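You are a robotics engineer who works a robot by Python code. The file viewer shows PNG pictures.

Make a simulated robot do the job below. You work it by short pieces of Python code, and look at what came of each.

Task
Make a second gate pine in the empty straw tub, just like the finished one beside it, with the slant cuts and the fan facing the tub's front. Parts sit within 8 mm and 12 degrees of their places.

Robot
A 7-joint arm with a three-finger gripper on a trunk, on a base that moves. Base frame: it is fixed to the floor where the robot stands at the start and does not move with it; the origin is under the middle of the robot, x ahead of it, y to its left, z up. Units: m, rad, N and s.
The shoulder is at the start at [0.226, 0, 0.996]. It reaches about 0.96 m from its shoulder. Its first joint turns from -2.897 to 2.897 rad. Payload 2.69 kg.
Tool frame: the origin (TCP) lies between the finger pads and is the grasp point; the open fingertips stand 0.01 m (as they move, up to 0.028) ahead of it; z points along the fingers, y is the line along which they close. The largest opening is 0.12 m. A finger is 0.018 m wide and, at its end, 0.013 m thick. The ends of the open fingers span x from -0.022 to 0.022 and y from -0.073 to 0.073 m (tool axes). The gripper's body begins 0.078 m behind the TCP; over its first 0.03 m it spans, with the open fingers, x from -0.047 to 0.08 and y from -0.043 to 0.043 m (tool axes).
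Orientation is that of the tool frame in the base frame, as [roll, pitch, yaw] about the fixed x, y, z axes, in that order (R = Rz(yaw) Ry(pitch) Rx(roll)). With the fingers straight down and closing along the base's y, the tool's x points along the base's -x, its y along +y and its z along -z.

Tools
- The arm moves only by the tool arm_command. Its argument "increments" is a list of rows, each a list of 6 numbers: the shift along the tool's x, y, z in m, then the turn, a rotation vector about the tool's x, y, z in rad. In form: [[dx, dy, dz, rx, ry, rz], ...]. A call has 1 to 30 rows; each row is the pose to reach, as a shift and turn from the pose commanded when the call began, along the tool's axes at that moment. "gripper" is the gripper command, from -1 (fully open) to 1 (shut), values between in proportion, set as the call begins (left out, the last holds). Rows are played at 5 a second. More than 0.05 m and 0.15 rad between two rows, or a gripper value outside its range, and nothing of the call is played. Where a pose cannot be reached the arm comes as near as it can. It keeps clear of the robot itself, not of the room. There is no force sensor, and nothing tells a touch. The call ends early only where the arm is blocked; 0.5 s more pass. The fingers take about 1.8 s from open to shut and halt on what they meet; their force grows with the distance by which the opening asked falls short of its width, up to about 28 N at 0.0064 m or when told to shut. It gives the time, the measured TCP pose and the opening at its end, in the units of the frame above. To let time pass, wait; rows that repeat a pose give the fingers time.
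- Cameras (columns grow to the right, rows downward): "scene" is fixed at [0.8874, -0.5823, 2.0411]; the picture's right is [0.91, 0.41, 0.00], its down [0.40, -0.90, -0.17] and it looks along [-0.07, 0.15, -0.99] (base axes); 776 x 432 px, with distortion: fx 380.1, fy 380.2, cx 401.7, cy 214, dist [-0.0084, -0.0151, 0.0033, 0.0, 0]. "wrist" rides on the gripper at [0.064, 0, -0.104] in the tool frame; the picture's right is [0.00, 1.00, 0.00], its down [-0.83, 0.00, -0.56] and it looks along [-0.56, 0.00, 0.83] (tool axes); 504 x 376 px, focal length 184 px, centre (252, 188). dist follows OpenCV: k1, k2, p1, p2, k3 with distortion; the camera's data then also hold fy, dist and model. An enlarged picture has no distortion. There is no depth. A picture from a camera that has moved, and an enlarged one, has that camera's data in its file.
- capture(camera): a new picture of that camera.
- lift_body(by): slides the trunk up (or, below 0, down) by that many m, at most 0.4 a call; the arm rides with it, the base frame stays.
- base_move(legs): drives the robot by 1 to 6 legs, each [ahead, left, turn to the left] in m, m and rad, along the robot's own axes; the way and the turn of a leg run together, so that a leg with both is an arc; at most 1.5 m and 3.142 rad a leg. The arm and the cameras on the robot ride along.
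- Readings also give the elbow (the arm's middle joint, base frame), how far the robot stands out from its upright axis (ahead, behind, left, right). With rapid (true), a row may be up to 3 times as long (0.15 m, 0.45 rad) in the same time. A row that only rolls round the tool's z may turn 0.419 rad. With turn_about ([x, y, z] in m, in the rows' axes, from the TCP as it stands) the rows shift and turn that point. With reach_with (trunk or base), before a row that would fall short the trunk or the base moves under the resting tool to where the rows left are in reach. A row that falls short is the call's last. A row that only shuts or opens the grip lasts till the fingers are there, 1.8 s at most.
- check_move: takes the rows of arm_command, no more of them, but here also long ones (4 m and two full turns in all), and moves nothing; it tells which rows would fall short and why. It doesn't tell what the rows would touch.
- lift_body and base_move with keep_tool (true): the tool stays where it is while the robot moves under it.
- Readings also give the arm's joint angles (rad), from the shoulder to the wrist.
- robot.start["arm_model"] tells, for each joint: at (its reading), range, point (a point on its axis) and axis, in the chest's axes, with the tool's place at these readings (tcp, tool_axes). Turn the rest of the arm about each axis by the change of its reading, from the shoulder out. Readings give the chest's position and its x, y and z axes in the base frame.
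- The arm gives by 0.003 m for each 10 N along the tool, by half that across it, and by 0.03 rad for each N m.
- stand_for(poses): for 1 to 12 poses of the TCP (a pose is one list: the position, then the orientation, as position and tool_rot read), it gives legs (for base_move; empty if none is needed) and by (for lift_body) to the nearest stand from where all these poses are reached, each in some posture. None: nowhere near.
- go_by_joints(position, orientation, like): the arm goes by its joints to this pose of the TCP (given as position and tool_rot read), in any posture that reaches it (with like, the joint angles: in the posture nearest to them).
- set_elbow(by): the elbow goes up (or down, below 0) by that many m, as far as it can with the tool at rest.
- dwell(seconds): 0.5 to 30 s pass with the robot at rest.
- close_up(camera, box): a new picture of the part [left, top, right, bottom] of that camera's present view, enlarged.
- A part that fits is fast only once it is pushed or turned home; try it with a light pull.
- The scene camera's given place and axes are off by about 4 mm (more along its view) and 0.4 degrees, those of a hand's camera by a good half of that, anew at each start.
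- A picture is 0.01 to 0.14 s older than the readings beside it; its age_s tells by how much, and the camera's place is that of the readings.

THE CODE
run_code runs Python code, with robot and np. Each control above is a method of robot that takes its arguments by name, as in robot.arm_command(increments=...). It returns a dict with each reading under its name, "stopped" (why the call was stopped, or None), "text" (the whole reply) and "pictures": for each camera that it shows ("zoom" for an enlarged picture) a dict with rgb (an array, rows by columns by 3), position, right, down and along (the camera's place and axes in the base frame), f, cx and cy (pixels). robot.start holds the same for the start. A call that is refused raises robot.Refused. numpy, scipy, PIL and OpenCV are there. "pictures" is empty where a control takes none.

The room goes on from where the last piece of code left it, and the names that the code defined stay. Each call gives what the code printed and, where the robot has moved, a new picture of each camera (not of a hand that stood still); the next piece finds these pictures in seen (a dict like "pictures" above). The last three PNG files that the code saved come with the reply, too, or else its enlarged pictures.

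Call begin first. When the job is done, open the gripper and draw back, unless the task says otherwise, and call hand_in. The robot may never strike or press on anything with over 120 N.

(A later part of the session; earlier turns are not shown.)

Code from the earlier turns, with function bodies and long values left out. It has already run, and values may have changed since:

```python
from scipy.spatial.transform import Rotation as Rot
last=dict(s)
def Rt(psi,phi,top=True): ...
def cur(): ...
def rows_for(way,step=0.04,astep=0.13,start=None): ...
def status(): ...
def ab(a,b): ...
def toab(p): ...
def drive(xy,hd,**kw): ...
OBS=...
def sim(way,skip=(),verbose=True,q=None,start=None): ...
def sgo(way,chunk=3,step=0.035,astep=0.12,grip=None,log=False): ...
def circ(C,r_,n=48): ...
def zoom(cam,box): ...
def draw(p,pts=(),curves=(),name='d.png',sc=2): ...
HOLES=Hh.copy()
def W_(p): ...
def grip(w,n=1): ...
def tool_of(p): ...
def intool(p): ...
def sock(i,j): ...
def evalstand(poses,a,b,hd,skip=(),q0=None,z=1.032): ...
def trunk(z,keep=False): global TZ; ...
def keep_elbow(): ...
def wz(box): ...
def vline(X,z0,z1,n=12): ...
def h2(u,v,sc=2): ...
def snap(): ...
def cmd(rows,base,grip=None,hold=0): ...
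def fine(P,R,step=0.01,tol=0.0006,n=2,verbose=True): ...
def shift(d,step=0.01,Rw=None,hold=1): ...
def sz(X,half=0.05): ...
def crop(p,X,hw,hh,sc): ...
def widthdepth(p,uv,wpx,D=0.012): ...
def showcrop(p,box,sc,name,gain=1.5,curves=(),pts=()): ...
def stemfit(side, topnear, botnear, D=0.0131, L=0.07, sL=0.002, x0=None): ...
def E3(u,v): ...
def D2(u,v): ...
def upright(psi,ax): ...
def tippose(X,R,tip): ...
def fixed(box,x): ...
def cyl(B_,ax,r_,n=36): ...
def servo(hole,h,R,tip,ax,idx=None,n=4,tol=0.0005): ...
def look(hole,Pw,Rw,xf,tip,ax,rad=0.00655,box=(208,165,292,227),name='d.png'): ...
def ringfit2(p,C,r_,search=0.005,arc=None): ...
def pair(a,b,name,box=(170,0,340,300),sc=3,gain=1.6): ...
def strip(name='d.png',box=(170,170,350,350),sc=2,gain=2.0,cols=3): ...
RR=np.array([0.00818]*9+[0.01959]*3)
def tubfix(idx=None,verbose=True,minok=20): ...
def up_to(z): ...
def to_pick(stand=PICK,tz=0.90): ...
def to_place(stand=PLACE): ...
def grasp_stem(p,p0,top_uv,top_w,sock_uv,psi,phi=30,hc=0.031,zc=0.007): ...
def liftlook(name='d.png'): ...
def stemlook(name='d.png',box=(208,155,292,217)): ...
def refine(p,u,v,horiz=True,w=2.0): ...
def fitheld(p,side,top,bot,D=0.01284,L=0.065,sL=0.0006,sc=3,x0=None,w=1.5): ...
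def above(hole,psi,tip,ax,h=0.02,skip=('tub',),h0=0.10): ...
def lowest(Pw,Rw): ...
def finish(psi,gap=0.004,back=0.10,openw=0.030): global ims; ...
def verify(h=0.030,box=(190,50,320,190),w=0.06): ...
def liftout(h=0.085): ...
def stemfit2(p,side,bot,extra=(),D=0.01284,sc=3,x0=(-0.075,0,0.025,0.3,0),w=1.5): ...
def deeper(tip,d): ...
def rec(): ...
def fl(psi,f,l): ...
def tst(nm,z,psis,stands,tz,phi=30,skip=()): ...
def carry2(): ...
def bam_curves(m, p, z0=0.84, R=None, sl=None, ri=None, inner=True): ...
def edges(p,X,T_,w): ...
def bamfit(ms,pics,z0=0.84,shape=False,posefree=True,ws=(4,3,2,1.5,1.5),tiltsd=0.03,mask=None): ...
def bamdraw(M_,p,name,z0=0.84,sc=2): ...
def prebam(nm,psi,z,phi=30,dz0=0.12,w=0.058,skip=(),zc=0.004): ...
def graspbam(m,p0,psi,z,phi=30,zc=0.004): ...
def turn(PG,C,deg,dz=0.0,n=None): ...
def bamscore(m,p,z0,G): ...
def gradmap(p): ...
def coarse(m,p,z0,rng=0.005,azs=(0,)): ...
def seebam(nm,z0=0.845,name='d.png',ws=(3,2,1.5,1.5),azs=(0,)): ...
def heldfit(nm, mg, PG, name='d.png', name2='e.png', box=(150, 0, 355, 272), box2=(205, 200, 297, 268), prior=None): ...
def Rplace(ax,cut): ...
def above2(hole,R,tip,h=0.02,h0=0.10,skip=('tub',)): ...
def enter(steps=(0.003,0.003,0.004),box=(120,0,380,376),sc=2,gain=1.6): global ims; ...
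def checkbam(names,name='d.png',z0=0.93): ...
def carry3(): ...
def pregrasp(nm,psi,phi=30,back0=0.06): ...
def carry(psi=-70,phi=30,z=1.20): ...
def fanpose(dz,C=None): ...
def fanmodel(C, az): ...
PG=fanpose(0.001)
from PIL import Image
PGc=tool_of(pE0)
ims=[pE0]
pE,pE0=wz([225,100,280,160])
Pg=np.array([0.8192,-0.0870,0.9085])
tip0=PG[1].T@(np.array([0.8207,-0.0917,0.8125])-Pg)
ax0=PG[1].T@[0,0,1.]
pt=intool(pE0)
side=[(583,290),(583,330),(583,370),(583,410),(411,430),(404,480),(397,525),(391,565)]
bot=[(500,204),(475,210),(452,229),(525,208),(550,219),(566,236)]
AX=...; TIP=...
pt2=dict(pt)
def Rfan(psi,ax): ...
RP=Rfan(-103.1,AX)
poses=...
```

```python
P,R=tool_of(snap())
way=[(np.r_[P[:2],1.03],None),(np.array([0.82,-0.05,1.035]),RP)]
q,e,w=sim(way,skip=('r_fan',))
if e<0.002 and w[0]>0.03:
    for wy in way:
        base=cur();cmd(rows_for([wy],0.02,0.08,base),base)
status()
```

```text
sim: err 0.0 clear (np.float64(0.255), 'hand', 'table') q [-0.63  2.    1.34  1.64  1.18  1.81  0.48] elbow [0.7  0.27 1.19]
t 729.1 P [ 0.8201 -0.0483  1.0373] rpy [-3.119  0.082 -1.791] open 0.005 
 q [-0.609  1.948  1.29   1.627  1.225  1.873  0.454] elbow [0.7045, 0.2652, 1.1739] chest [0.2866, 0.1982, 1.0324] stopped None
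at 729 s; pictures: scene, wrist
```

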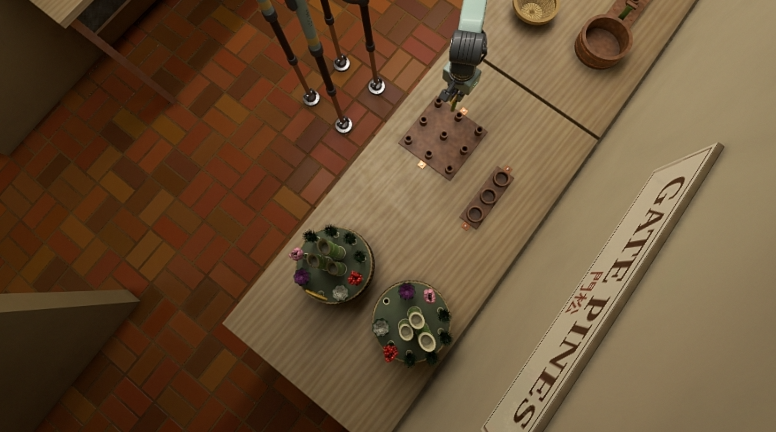

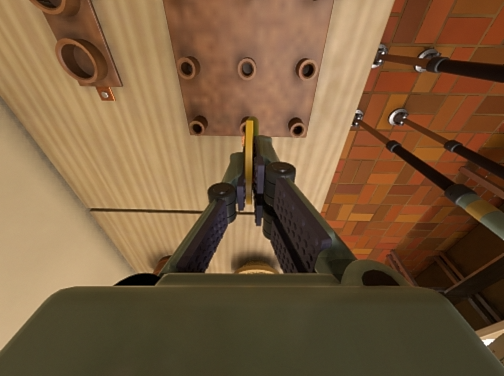

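```python
drive(ab(0.24,-0.12),-13.6)
pE,pE0=wz([225,100,280,160]);pt=intool(pE0)
pt2=dict(pt);pt2['rgb']=np.clip(pt['rgb']*1.6,0,255).astype(np.uint8)
draw(pt2,[TIP],[cyl(TIP,AX,0.00642),cyl(TIP+0.03*AX,AX,0.00642),cyl(TIP+0.065*AX,AX,0.00642)])
```

```text
base [0.2097, -0.1692, -0.223] [ 0.2436 -0.1151] None
t 732.8 P [ 0.8654 -0.4461  1.0371] rpy [-3.114  0.075 -1.794] open 0.005 
 q [-0.613  1.946  1.286  1.632  1.227  1.868  0.459] elbow [0.7477, -0.1322, 1.1743] chest [0.331, -0.2007, 1.0319] stopped None
at 733 s; pictures: scene, wrist, d.png
```

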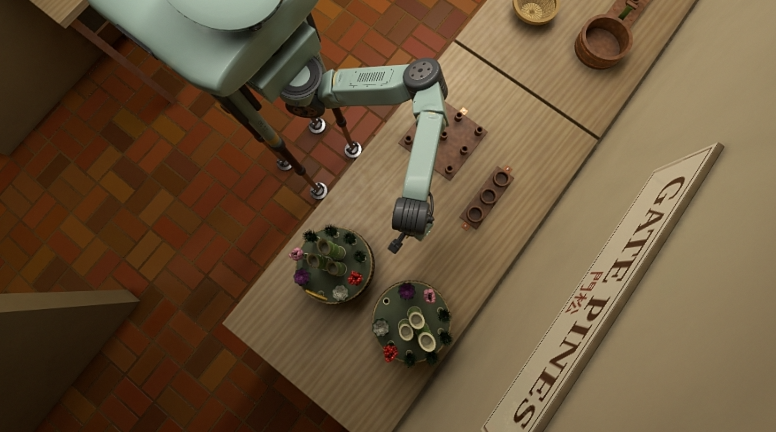

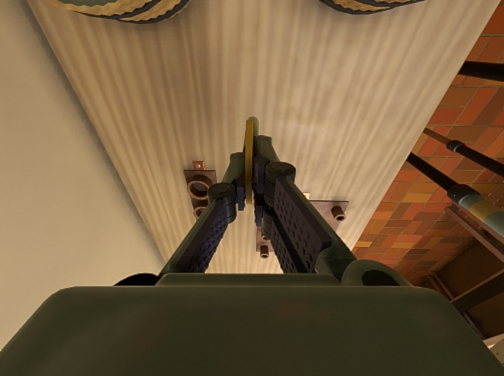

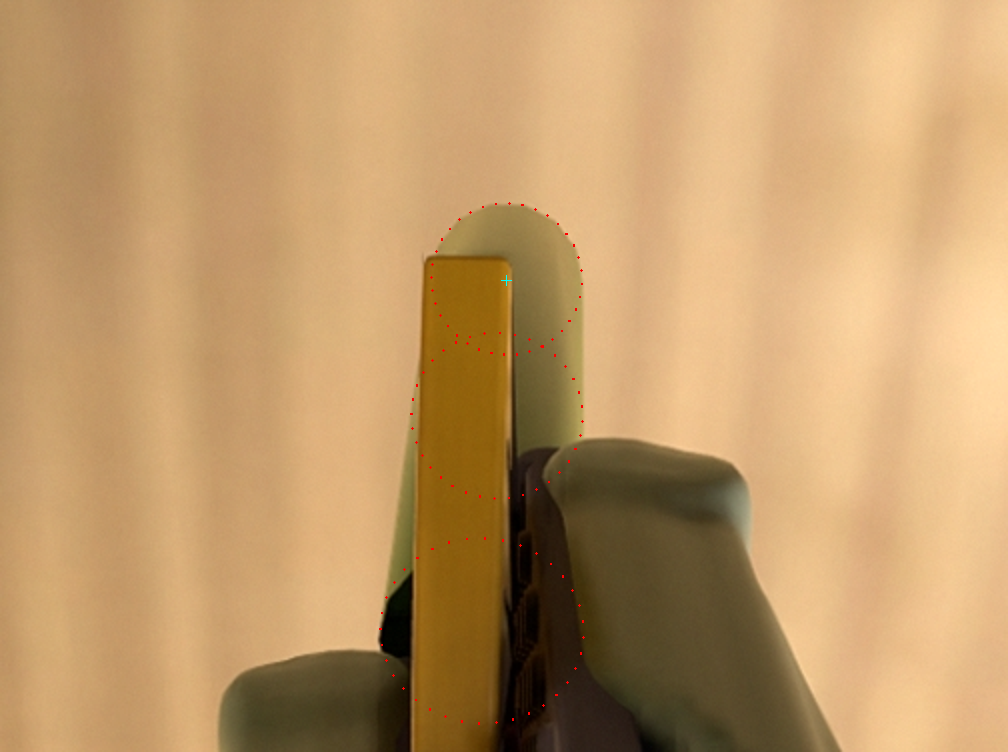

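```python
u_=np.array([np.cos(np.radians(-103.1)),np.sin(np.radians(-103.1)),0])
way=[tippose([0.862,-0.56,0.943],RP,TIP),tippose([0.866,-0.635,0.941],RP,TIP)]
q,e,w=sim(way,skip=('r_fan','tub'))
if e<0.002 and w[0]>0.02:
    sgo(way,chunk=2,step=0.02)
status()
p0=snap();draw(W_(p0),[HOLES[8]],[circ(HOLES[8],RR[8])],'d.png')
```

```text
sim: err 0.0 clear (0.041, 'hand', 't9') q [-0.06  2.    1.53  1.12  1.26  1.84  0.47] elbow [ 0.74 -0.31  1.18]
t 737.4 P [ 0.867  -0.6312  1.0354] rpy [-3.117  0.08  -1.792] open 0.005 
 q [-0.047  1.962  1.484  1.11   1.312  1.878  0.463] elbow [0.7495, -0.3188, 1.1714] chest [0.3311, -0.2008, 1.0319] stopped None
at 737 s; pictures: scene, wrist, d.png
```

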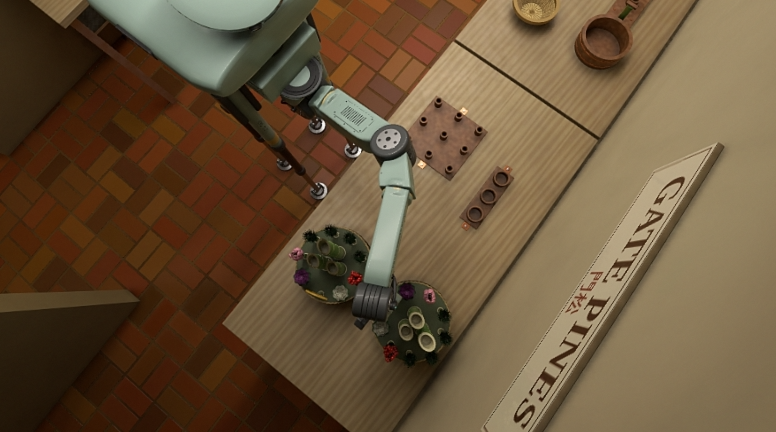

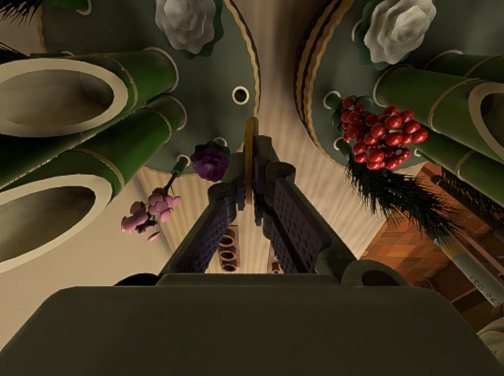

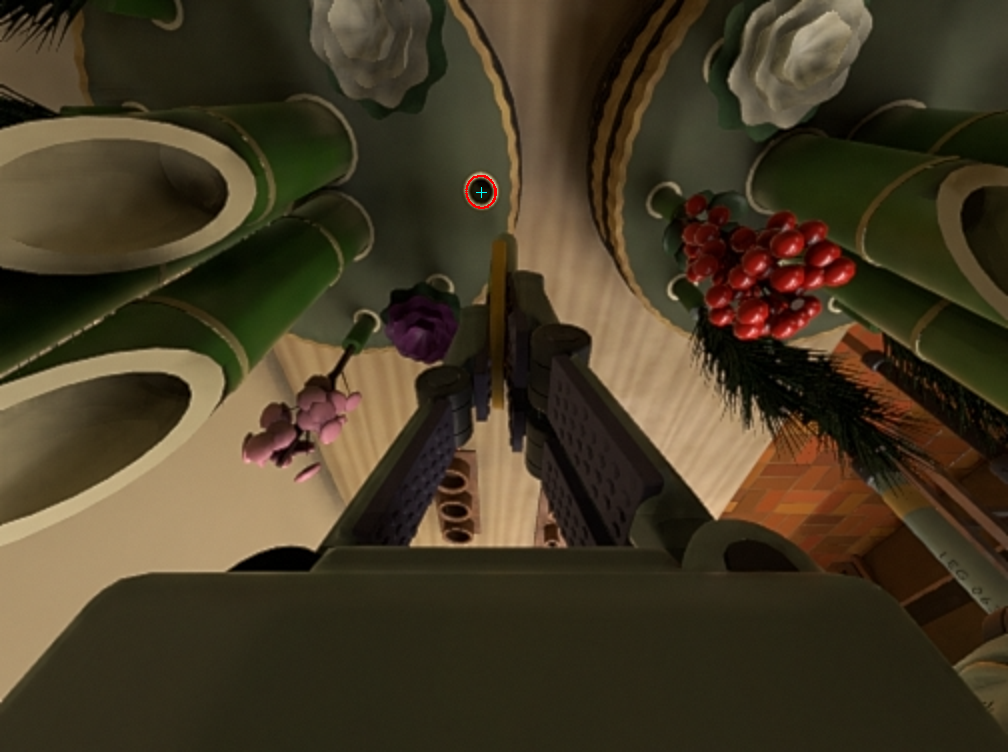

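```python
hole=8
Pw,Rw,xf=servo(8,0.012,RP,TIP,AX,idx=[8],n=3)
FB=(222,96,282,141)
look(8,Pw,Rw,xf,TIP,AX,rad=0.00642,box=FB)
status()
```

```text
rings [(8, 72, 8.2)] corr [-0.3 -0.1  0.6] res 0.2  tip err mm [-9.4 22.9 15.2] axis [0.0035 0.0003 1.    ]
rings [(8, 41, 8.22)] corr [-0.  -0.5  0.7] res 0.3  tip err mm [-0.2  0.6  2.5] axis [0.0028 0.002  1.    ]
rings [(8, 32, 8.21)] corr [ 0.3 -0.6 -0. ] res 0.2  tip err mm [ 1.  -0.2 -0.8] axis [0.0034 0.0015 1.    ]
rings [(8, 32, 8.19)] corr [-0.7 -0.4 -0.1] res 0.1  tip err mm [-0.4 -0.5 -0.4] axis [0.0029 0.0009 1.    ]
t 740.0 P [ 0.876  -0.6545  1.0201] rpy [-3.114  0.08  -1.795] open 0.005 
 q [0.033 1.936 1.522 1.004 1.347 1.862 0.503] elbow [0.7423, -0.3428, 1.163] chest [0.331, -0.2009, 1.032] stopped None
at 740 s; pictures: scene, wrist, d.png
```

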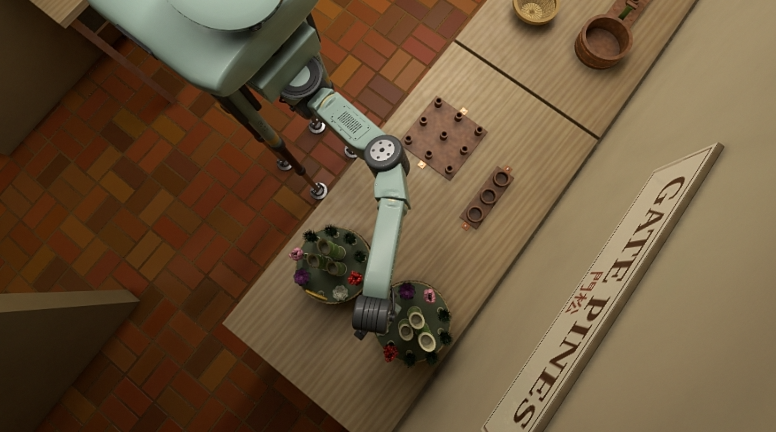

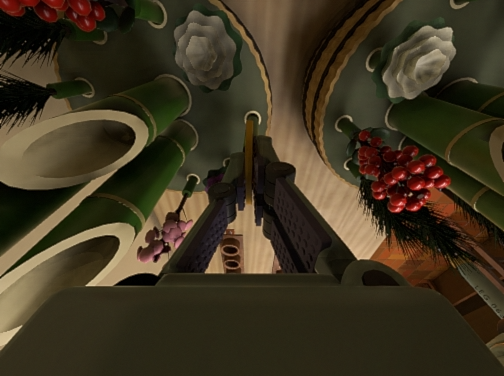

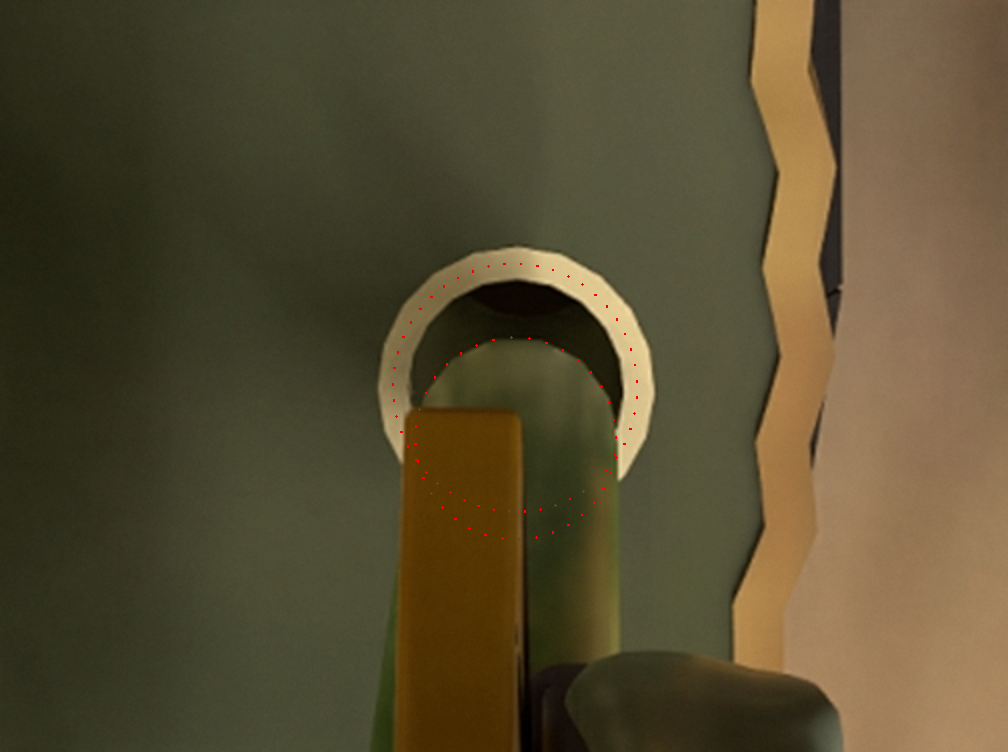

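```python
def tubfix8():
    return tubfix([8],minok=16)
def servo8(h,n=3,tol=0.0004):
    for k in range(n+1):
        Pw,Rw,xf=tubfix8();e=Pw+Rw@TIP-HOLES[8]-[0,0,h]
        print('  tip err mm',(e*1e3).round(1),'axis',Rw@AX)
        if (np.linalg.norm(e[:2])<tol and abs(e[2])<0.0015) or k==n: break
        cmd(rows_for([tippose(HOLES[8]+[0,0,h],Rw,TIP)],0.004,0.05,(Pw,Rw)),(Pw,Rw),hold=1)
    return Pw,Rw,xf
Pw,Rw,xf=servo8(0.004)
look(8,Pw,Rw,xf,TIP,AX,rad=0.00642,box=FB)
status()
```

```text
rings [(8, 32, 8.19)] corr [-0.7 -0.4 -0.1] res 0.0  tip err mm [-0.4 -0.5  7.6] axis [0.0029 0.0009 1.    ]
rings [(8, 28, 8.23)] corr [ 0.3 -0.1  0.4] res 0.4  tip err mm [-1.5 -0.4  0.8] axis [0.003  0.0001 1.    ]
rings [(8, 31, 8.21)] corr [ 0.8 -0.   0.2] res 0.3  tip err mm [-0.7 -0.2  0.3] axis [0.002  0.0006 1.    ]
rings [(8, 29, 8.19)] corr [-0.2  0.3  0.3] res 0.2  tip err mm [ 0.6  0.6 -0.8] axis [ 0.0028 -0.0014  1.    ]
t 741.9 P [ 0.8769 -0.653   1.0106] rpy [-3.114  0.08  -1.795] open 0.005 
 q [0.021 1.925 1.525 1.026 1.349 1.848 0.494] elbow [0.7447, -0.3414, 1.1582] chest [0.3311, -0.2008, 1.0319] stopped None
at 742 s; pictures: scene, wrist, d.png
```

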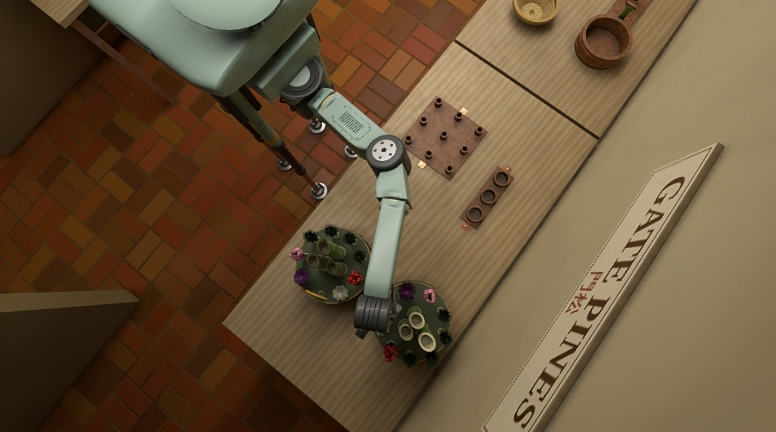

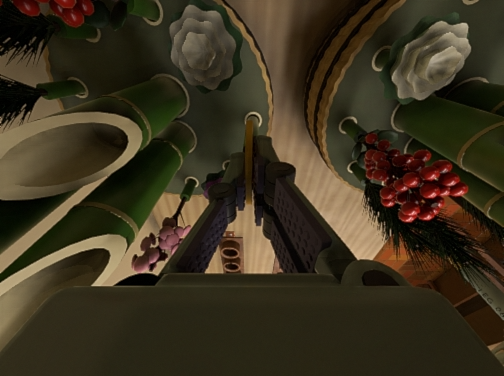

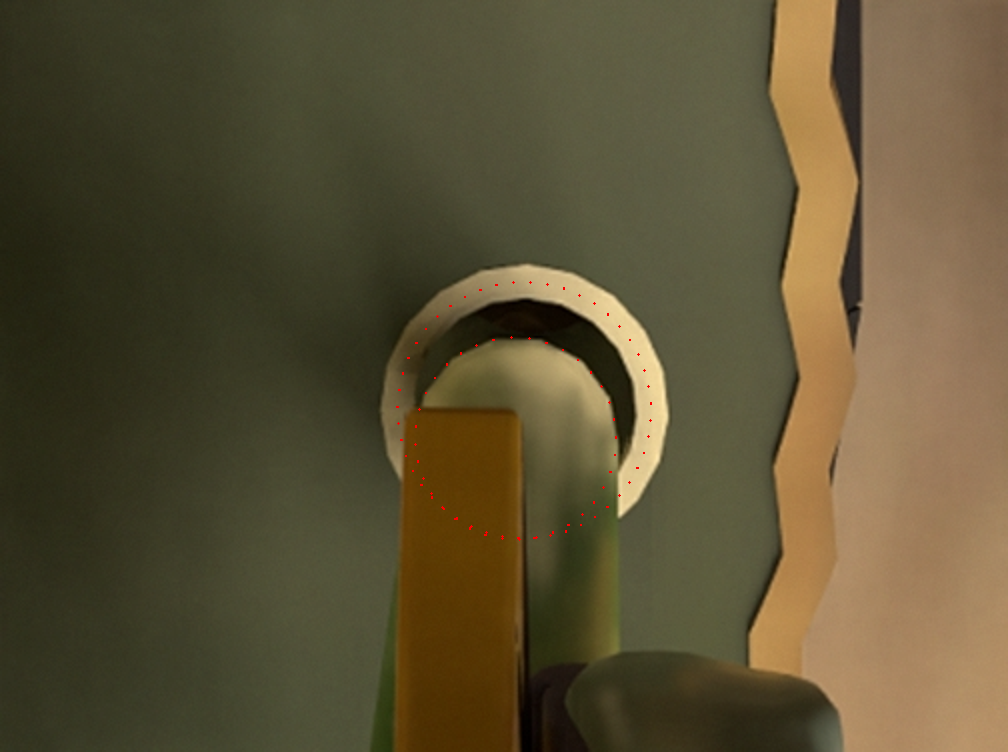

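```python
def servo8(h,n=3,tol=0.0004,g=0.6):
    for k in range(n+1):
        Pw,Rw,xf=tubfix8();e=Pw+Rw@TIP-HOLES[8]-[0,0,h]
        print('  tip err mm',(e*1e3).round(1),'axis',Rw@AX)
        if (np.linalg.norm(e[:2])<tol and abs(e[2])<0.0015) or k==n: break
        cmd([(Pw-g*e,Rw)],(Pw,Rw),hold=1)
    return Pw,Rw,xf
Pw,Rw,xf=servo8(0.003,n=4)
look(8,Pw,Rw,xf,TIP,AX,rad=0.00642,box=FB)
status()
```

```text
rings [(8, 29, 8.19)] corr [-0.2  0.3  0.3] res 0.2  tip err mm [0.6 0.6 0.2] axis [ 0.0028 -0.0014  1.    ]
rings [(8, 29, 8.19)] corr [-0.2  0.3  0.2] res 0.1  tip err mm [0.5 0.5 0.2] axis [ 0.0027 -0.0015  1.    ]
rings [(8, 29, 8.2)] corr [-0.2  0.2  0.3] res 0.2  tip err mm [0.5 0.5 0.2] axis [ 0.0027 -0.0015  1.    ]
rings [(8, 29, 8.2)] corr [-0.2  0.2  0.2] res 0.2  tip err mm [0.5 0.5 0.2] axis [ 0.0027 -0.0015  1.    ]
rings [(8, 29, 8.2)] corr [-0.2  0.2  0.2] res 0.2  tip err mm [0.5 0.5 0.2] axis [ 0.0027 -0.0015  1.    ]
t 743.9 P [ 0.8768 -0.653   1.0107] rpy [-3.114  0.08  -1.795] open 0.005 
 q [0.021 1.925 1.525 1.026 1.349 1.848 0.494] elbow [0.7447, -0.3414, 1.1582] chest [0.331, -0.2008, 1.032] stopped None
at 744 s; pictures: scene, wrist, d.png
```

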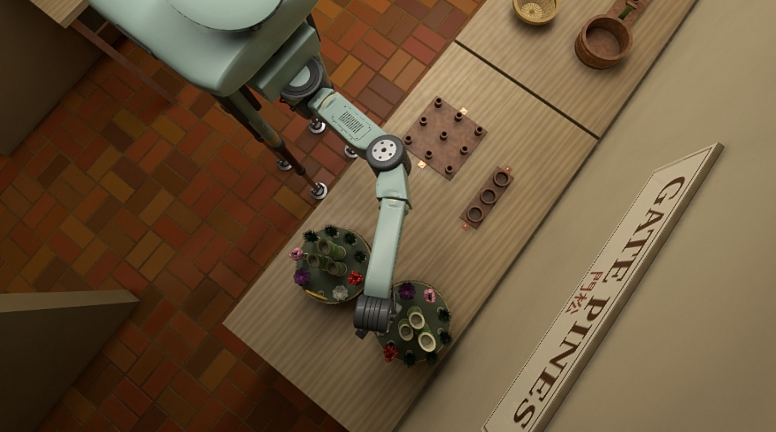

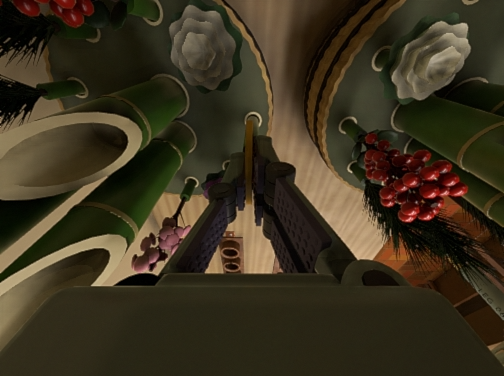

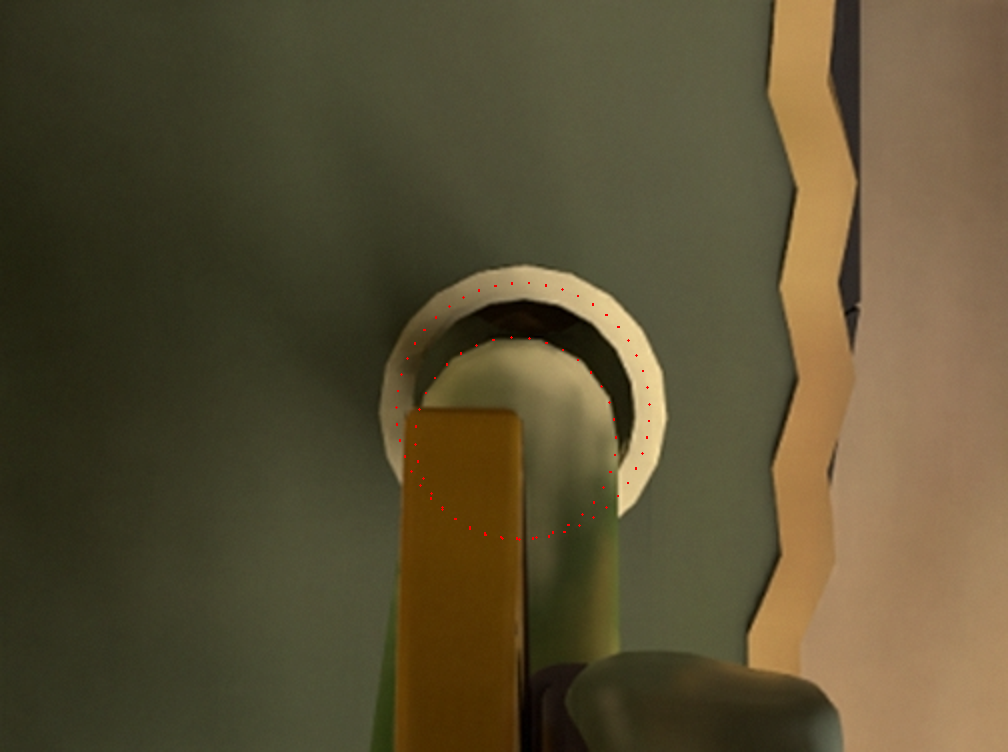

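```python
def err8():
    Pw,Rw,xf=tubfix8();e=Pw+Rw@TIP-HOLES[8];print('  tip err mm',(e*1e3).round(1),'axis',Rw@AX);return e,Pw,Rw,xf
shift([0,0,0.003],step=0.003)
e,Pw,Rw,xf=err8()
look(8,Pw,Rw,xf,TIP,AX,rad=0.00642,box=FB)
```

```text
rings [(8, 31, 8.2)] corr [-0.5 -0.2  0.1] res 0.1  tip err mm [0.6 0.7 6. ] axis [0.0026 0.0019 1.    ]
at 745 s; pictures: scene, wrist, d.png
```

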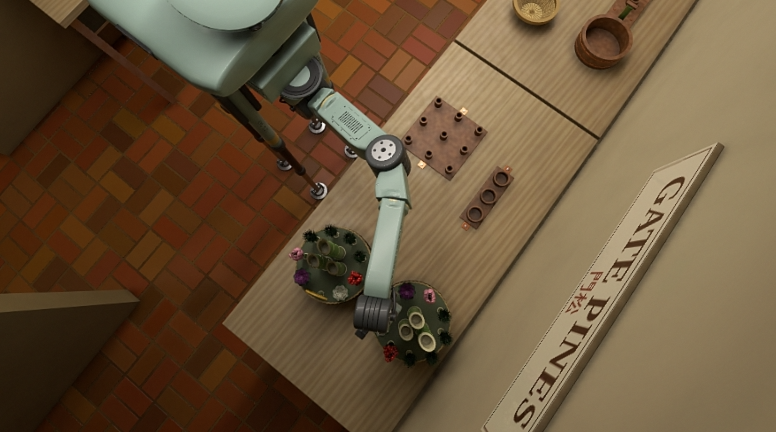

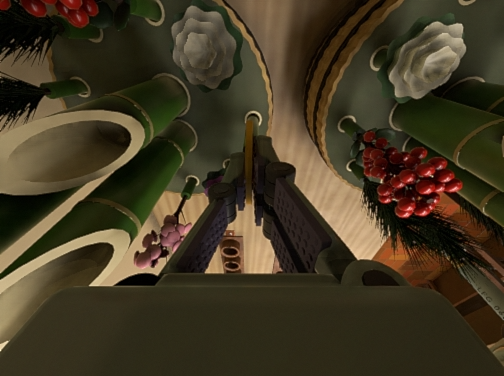

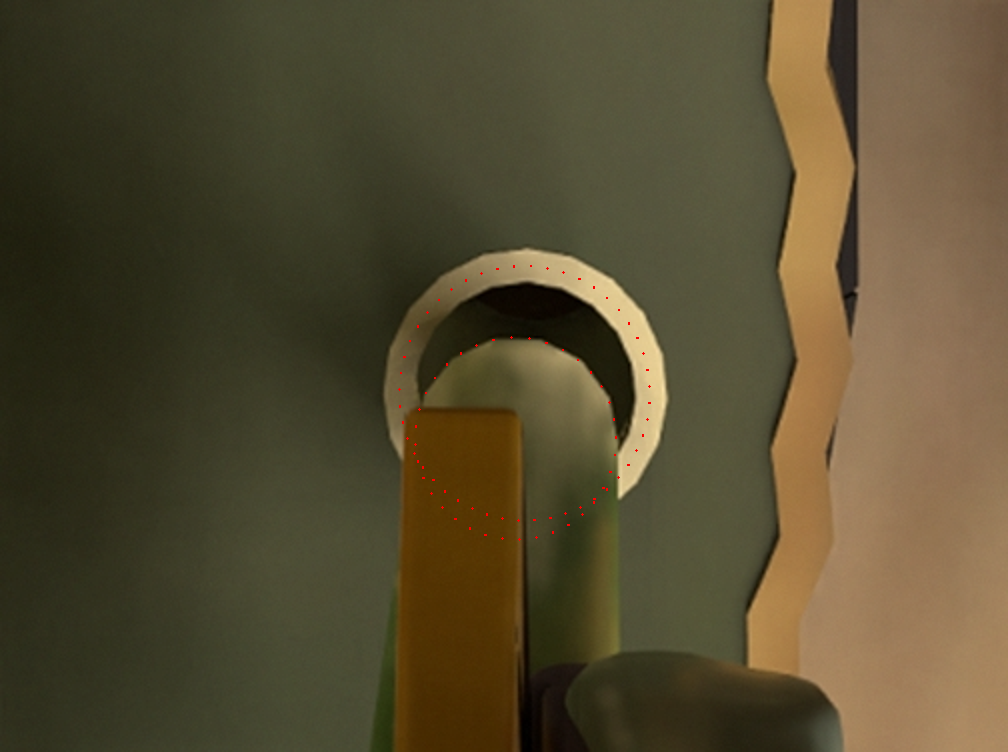

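```python
for k in range(6):
    h=0.0025 if e[2]>0.0042 else 0.0058
    d=np.array([-e[0],-e[1],h-e[2]])
    cmd([(Pw+d,Rw)],(Pw,Rw),hold=1)
    e,Pw,Rw,xf=err8()
    if e[2]<0.0042 and np.linalg.norm(e[:2])<0.0004: break
look(8,Pw,Rw,xf,TIP,AX,rad=0.00642,box=FB)
```

```text
rings [(8, 28, 8.19)] corr [-0.4  0.   0.1] res 0.1  tip err mm [ 0.4 -0.2  3.2] axis [0.0032 0.0007 1.    ]
rings [(8, 30, 8.24)] corr [0.3 0.3 0.7] res 0.5  tip err mm [-0.7 -0.6  5.1] axis [0.0033 0.0012 1.    ]
rings [(8, 28, 8.19)] corr [0.8 0.4 0.3] res 0.1  tip err mm [ 0.4 -0.2  1.5] axis [ 0.0039 -0.      1.    ]
rings [(8, 32, 8.21)] corr [0.2 0.3 0.4] res 0.3  tip err mm [-0.3  0.6  4.9] axis [0.004  0.0001 1.    ]
rings [(8, 32, 8.2)] corr [0.4 0.2 0.3] res 0.2  tip err mm [-0.4  0.4  3.8] axis [0.0026 0.0007 1.    ]
rings [(8, 30, 8.19)] corr [ 0.9 -0.6 -0.2] res 0.0  tip err mm [-0.2 -0.9  6.4] axis [0.0037 0.0009 1.    ]
at 748 s; pictures: scene, wrist, d.png
```

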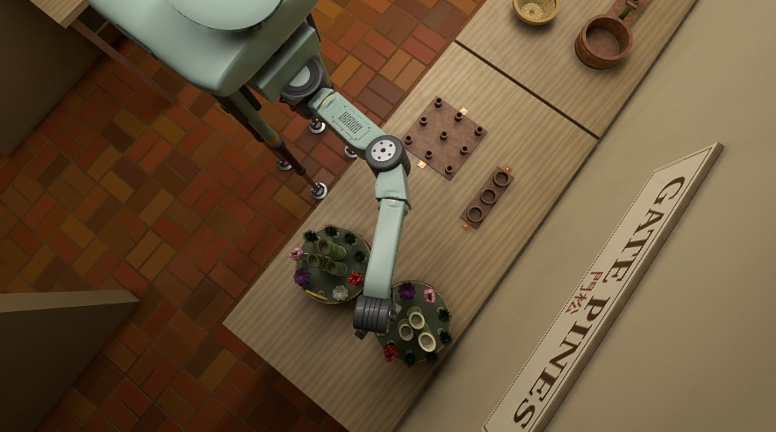

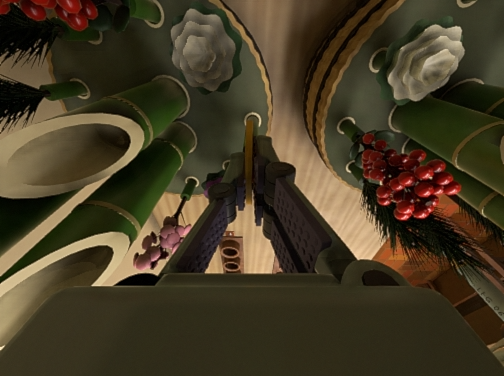

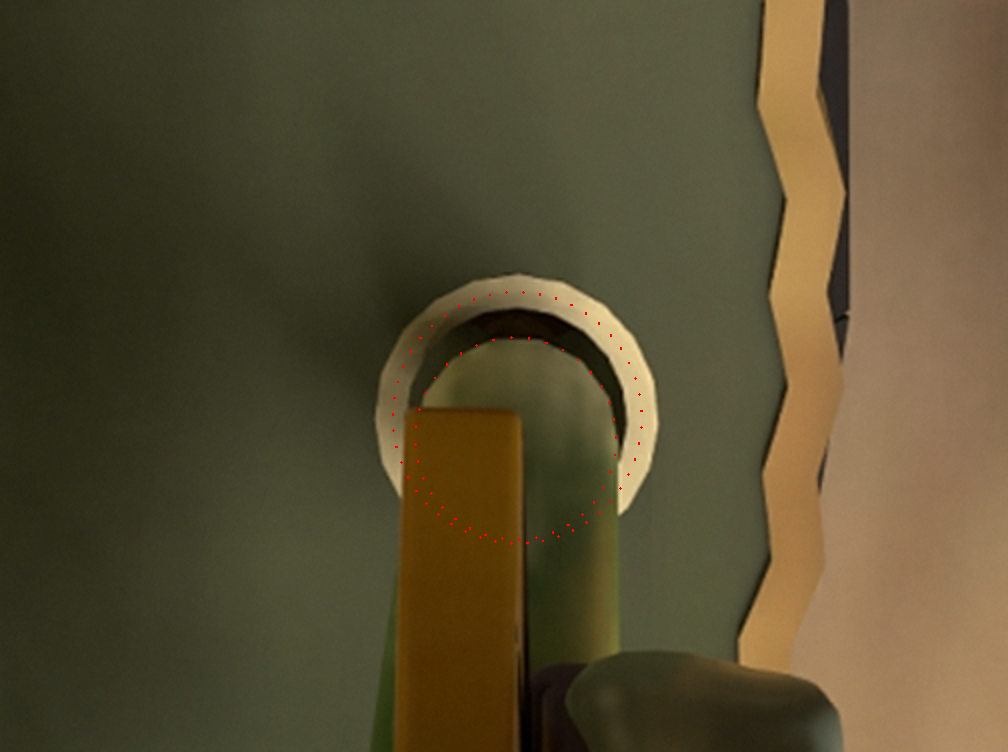

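```python
RBOX=list(FB);ims=[]
def step8(h,g=0.8):
    global e,Pw,Rw,xf
    d=np.array([-g*e[0],-g*e[1],h-e[2]]);cmd([(Pw+d,Rw)],(Pw,Rw),hold=1);e,Pw,Rw,xf=err8();ims.append(zoom('wrist',RBOX))
step8(0.002)
if np.linalg.norm(e[:2])<0.0008:
    step8(-0.002)
strip(box=(150,80,380,330),sc=2,gain=1.6,cols=2)
status()
```

```text
rings [(8, 22, 8.24)] corr [-0.6  0.1  0.5] res 0.5  tip err mm [-0.4  0.1  1.6] axis [ 0.0027 -0.0008  1.    ]
rings [(8, 22, 8.25)] corr [ 0.2 -0.1  0.5] res 0.5  tip err mm [-0.4 -0.1 -1.1] axis [ 0.0014 -0.0014  1.    ]
t 749.2 P [ 0.8765 -0.655   1.0066] rpy [-3.115  0.081 -1.795] open 0.005 
 q [0.017 1.918 1.527 1.038 1.351 1.841 0.487] elbow [0.7467, -0.3418, 1.1554] chest [0.3311, -0.2009, 1.0319] stopped None
at 749 s; pictures: scene, wrist, d.png
```

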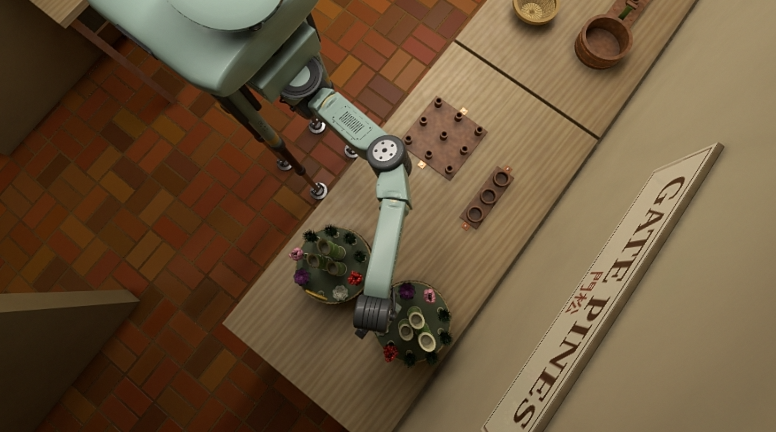

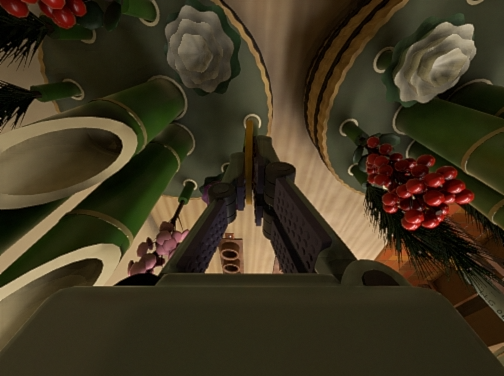

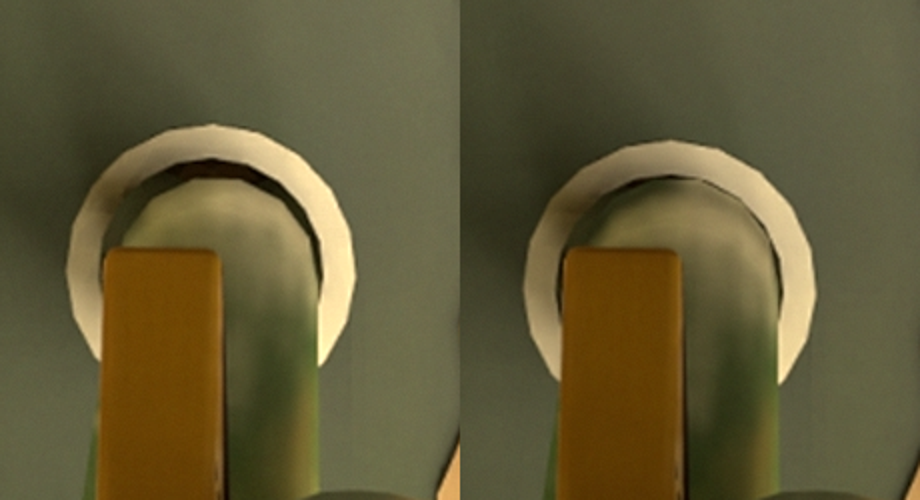

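```python
ims=[]
for h in (-0.004,-0.007,-0.011):
    d=np.array([-0.6*e[0],-0.6*e[1],h-e[2]]);cmd([(Pw+d,Rw)],(Pw,Rw),hold=1)
    ims.append(zoom('wrist',RBOX))
    try: e,Pw,Rw,xf=err8()
    except RuntimeError:
        Pw,Rw=tool_of(snap());e=Pw+Rw@TIP-HOLES[8];print('no ring',e);e[:2]=0
    print(last['opening'])
strip(box=(150,80,380,330),sc=2,gain=1.6,cols=3)
status()
```

```text
rings [(8, 17, 8.18)] corr [0.4 0.8 0.3] res 0.1  tip err mm [ 0.6  0.7 -5.2] axis [ 0.0022 -0.0011  1.    ]
0.005
rings [(8, 21, 8.23)] corr [0.3 0.8 0.8] res 0.5  tip err mm [-0.3 -0.  -5.6] axis [ 0.0043 -0.      1.    ]
0.005
rings [(8, 21, 8.21)] corr [1.3 0.1 0.3] res 0.3  tip err mm [  0.8  -0.5 -11.6] axis [0.0026 0.0018 1.    ]
0.005
t 751.2 P [ 0.8767 -0.6549  0.9969] rpy [-3.116  0.08  -1.795] open 0.005 
 q [0.01  1.904 1.532 1.054 1.358 1.824 0.48 ] elbow [0.747, -0.3374, 1.1537] chest [0.331, -0.2009, 1.032] stopped None
at 751 s; pictures: scene, wrist, d.png
```

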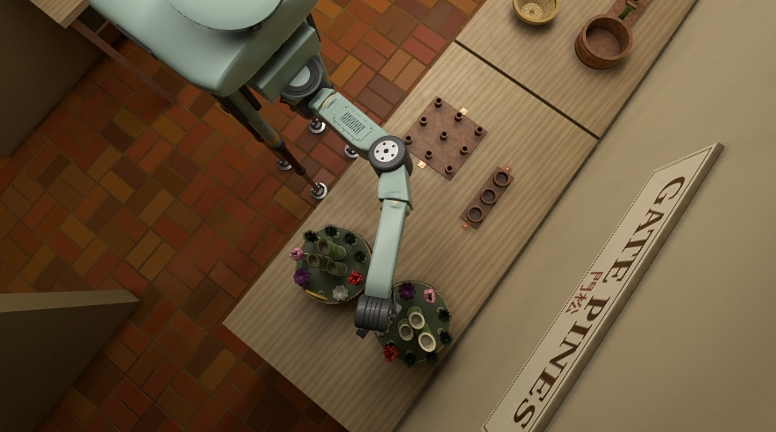

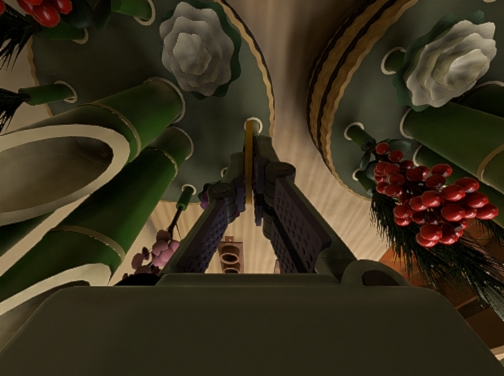

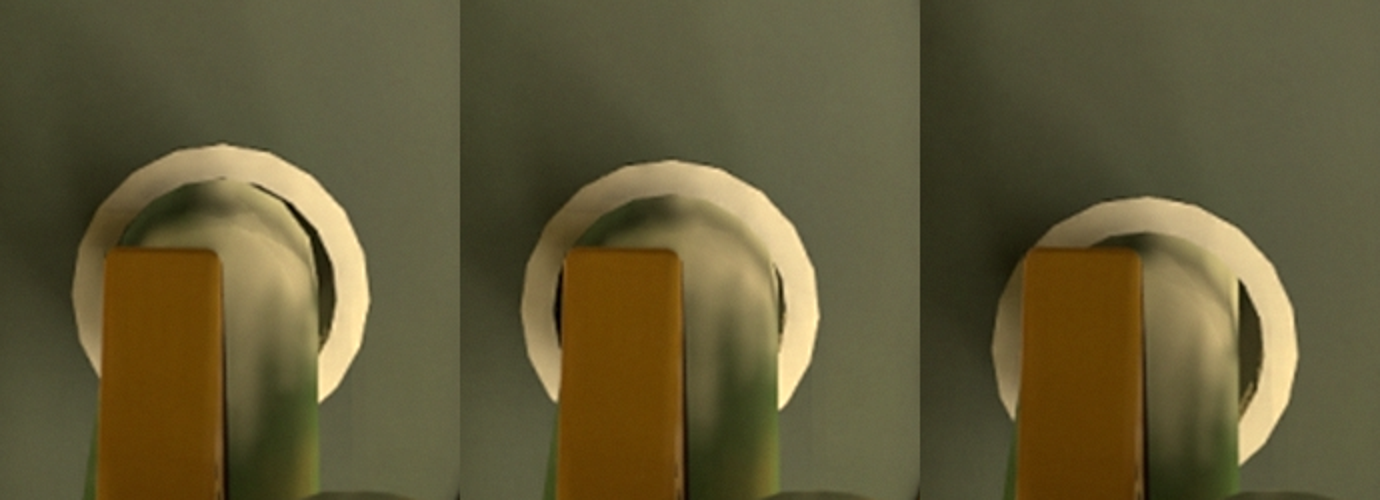

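```python
ims=[]
for h in (-0.017,-0.023,-0.029,-0.033):
    d=np.array([-0.6*e[0],-0.6*e[1],h-e[2]]);cmd(rows_for([(Pw+d,Rw)],0.004,0.05,(Pw,Rw)),(Pw,Rw),hold=1)
    ims.append(zoom('wrist',[222,106,282,151]))
    try:
        e,Pw,Rw,xf=err8();e[:2]=np.clip(e[:2],-0.001,0.001)
    except RuntimeError:
        Pw,Rw=tool_of(snap());e=Pw+Rw@TIP-HOLES[8];print('no ring',e);e[:2]=0
    print(last['opening'],last['position'])
strip(box=(150,40,380,330),sc=1,gain=1.6,cols=4)
status()
```

```text
rings [(8, 17, 8.2)] corr [ 0.8 -0.2  0. ] res 0.1  tip err mm [  0.7  -0.5 -16.6] axis [0.0031 0.0018 1.    ]
0.005 [0.8765, -0.6549, 0.9894]
no ring [ 0.0006 -0.0014 -0.0211]
0.005 [0.8768, -0.6532, 0.9845]
no ring [-0.0004 -0.     -0.0316]
0.005 [0.875, -0.6547, 0.9757]
rings [(8, 18, 8.2)] corr [0.4 1.1 0.6] res 0.3  tip err mm [ -0.8  -0.1 -32.5] axis [0.0031 0.0004 1.    ]
0.005 [0.8759, -0.6537, 0.9747]
t 753.9 P [ 0.8759 -0.6537  0.9747] rpy [-3.115  0.079 -1.794] open 0.005 
 q [-0.007  1.88   1.543  1.1    1.367  1.794  0.457] elbow [0.7544, -0.3317, 1.1449] chest [0.331, -0.2009, 1.0319] stopped None
at 754 s; pictures: scene, wrist, d.png
```

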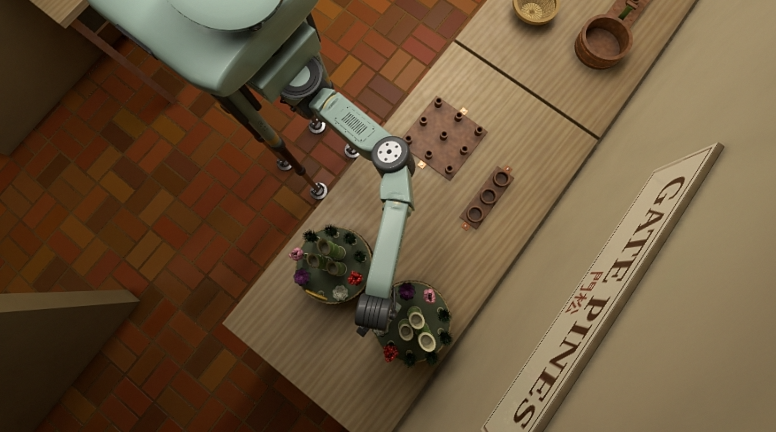

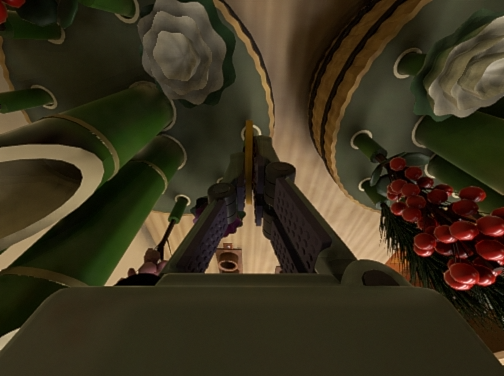

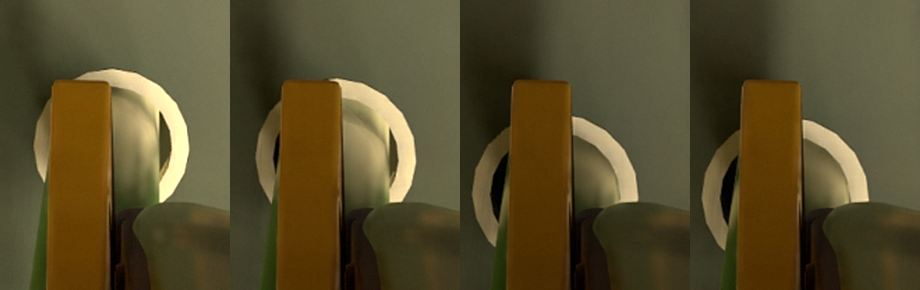

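```python
ims=[zoom('wrist',[195,100,310,205])]
d=np.array([0.0004,0,-0.002]);cmd([(Pw+d,Rw)],(Pw,Rw),hold=1);status()
ims.append(zoom('wrist',[195,100,310,205]))
grip(0.010,3);ims.append(zoom('wrist',[195,100,310,205]))
grip(0.022,3);ims.append(zoom('wrist',[195,100,310,205]))
strip(box=(120,0,380,376),sc=1,gain=2.0,cols=4);status()
```

```text
t 754.4 P [ 0.8757 -0.6541  0.9726] rpy [-3.115  0.079 -1.794] open 0.005 
 q [-0.009  1.876  1.543  1.101  1.367  1.792  0.459] elbow [0.7544, -0.3315, 1.1442] chest [0.3309, -0.2008, 1.032] stopped None
t 756.4 P [ 0.8758 -0.654   0.9726] rpy [-3.115  0.079 -1.794] open 0.0218 
 q [-0.009  1.876  1.543  1.101  1.367  1.792  0.459] elbow [0.7544, -0.3315, 1.1442] chest [0.331, -0.2008, 1.032] stopped None
at 756 s; pictures: scene, wrist, d.png
```

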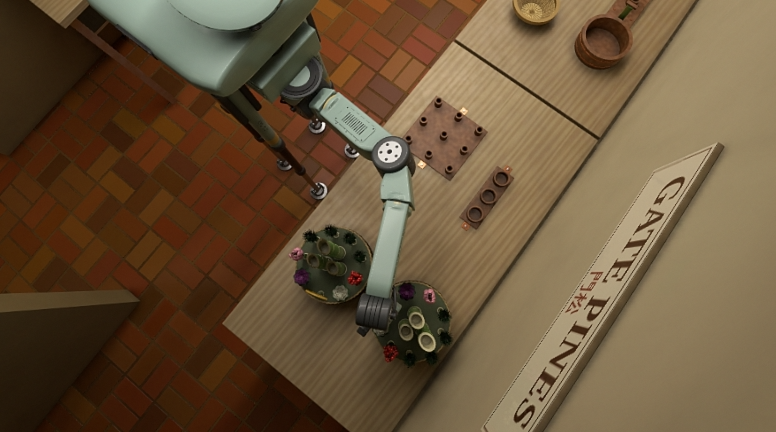

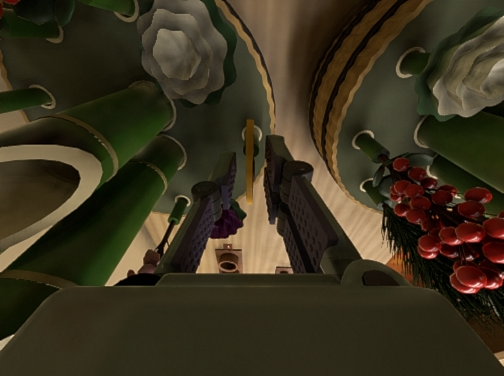

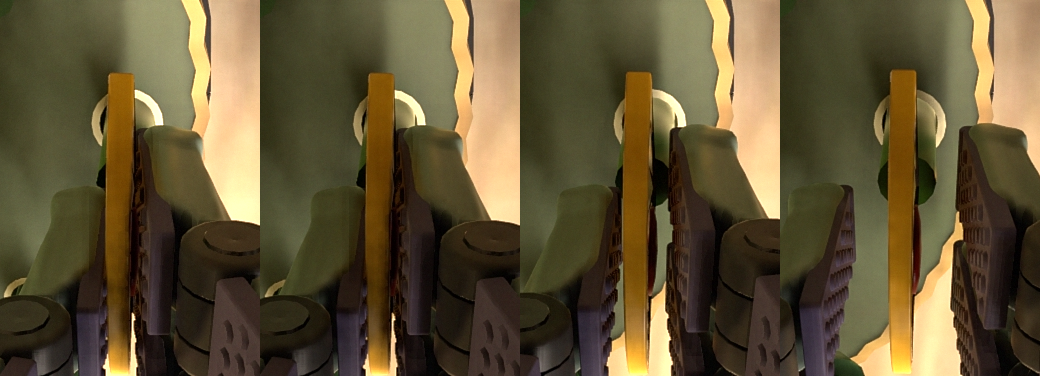

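```python
shift([0,0,0.03],step=0.006,hold=0)
shift([0,0,0.035],step=0.012)
status()
pF,pF0=wz([207,85,297,165]);pF2=dict(pF);pF2['rgb']=np.clip(pF['rgb']*1.8,0,255).astype(np.uint8)
draw(pF2,[],fanmodel(HOLES[8]+[0,0,0.030],-103.1)[:3]+[circ(HOLES[8],RR[8])])
```

```text
t 758.9 P [ 0.8747 -0.6548  1.039 ] rpy [-3.115  0.078 -1.792] open 0.0218 
 q [0.051 1.96  1.517 0.96  1.339 1.888 0.524] elbow [0.741, -0.3465, 1.1694] chest [0.3311, -0.2009, 1.0319] stopped None
at 759 s; pictures: scene, wrist, d.png
```

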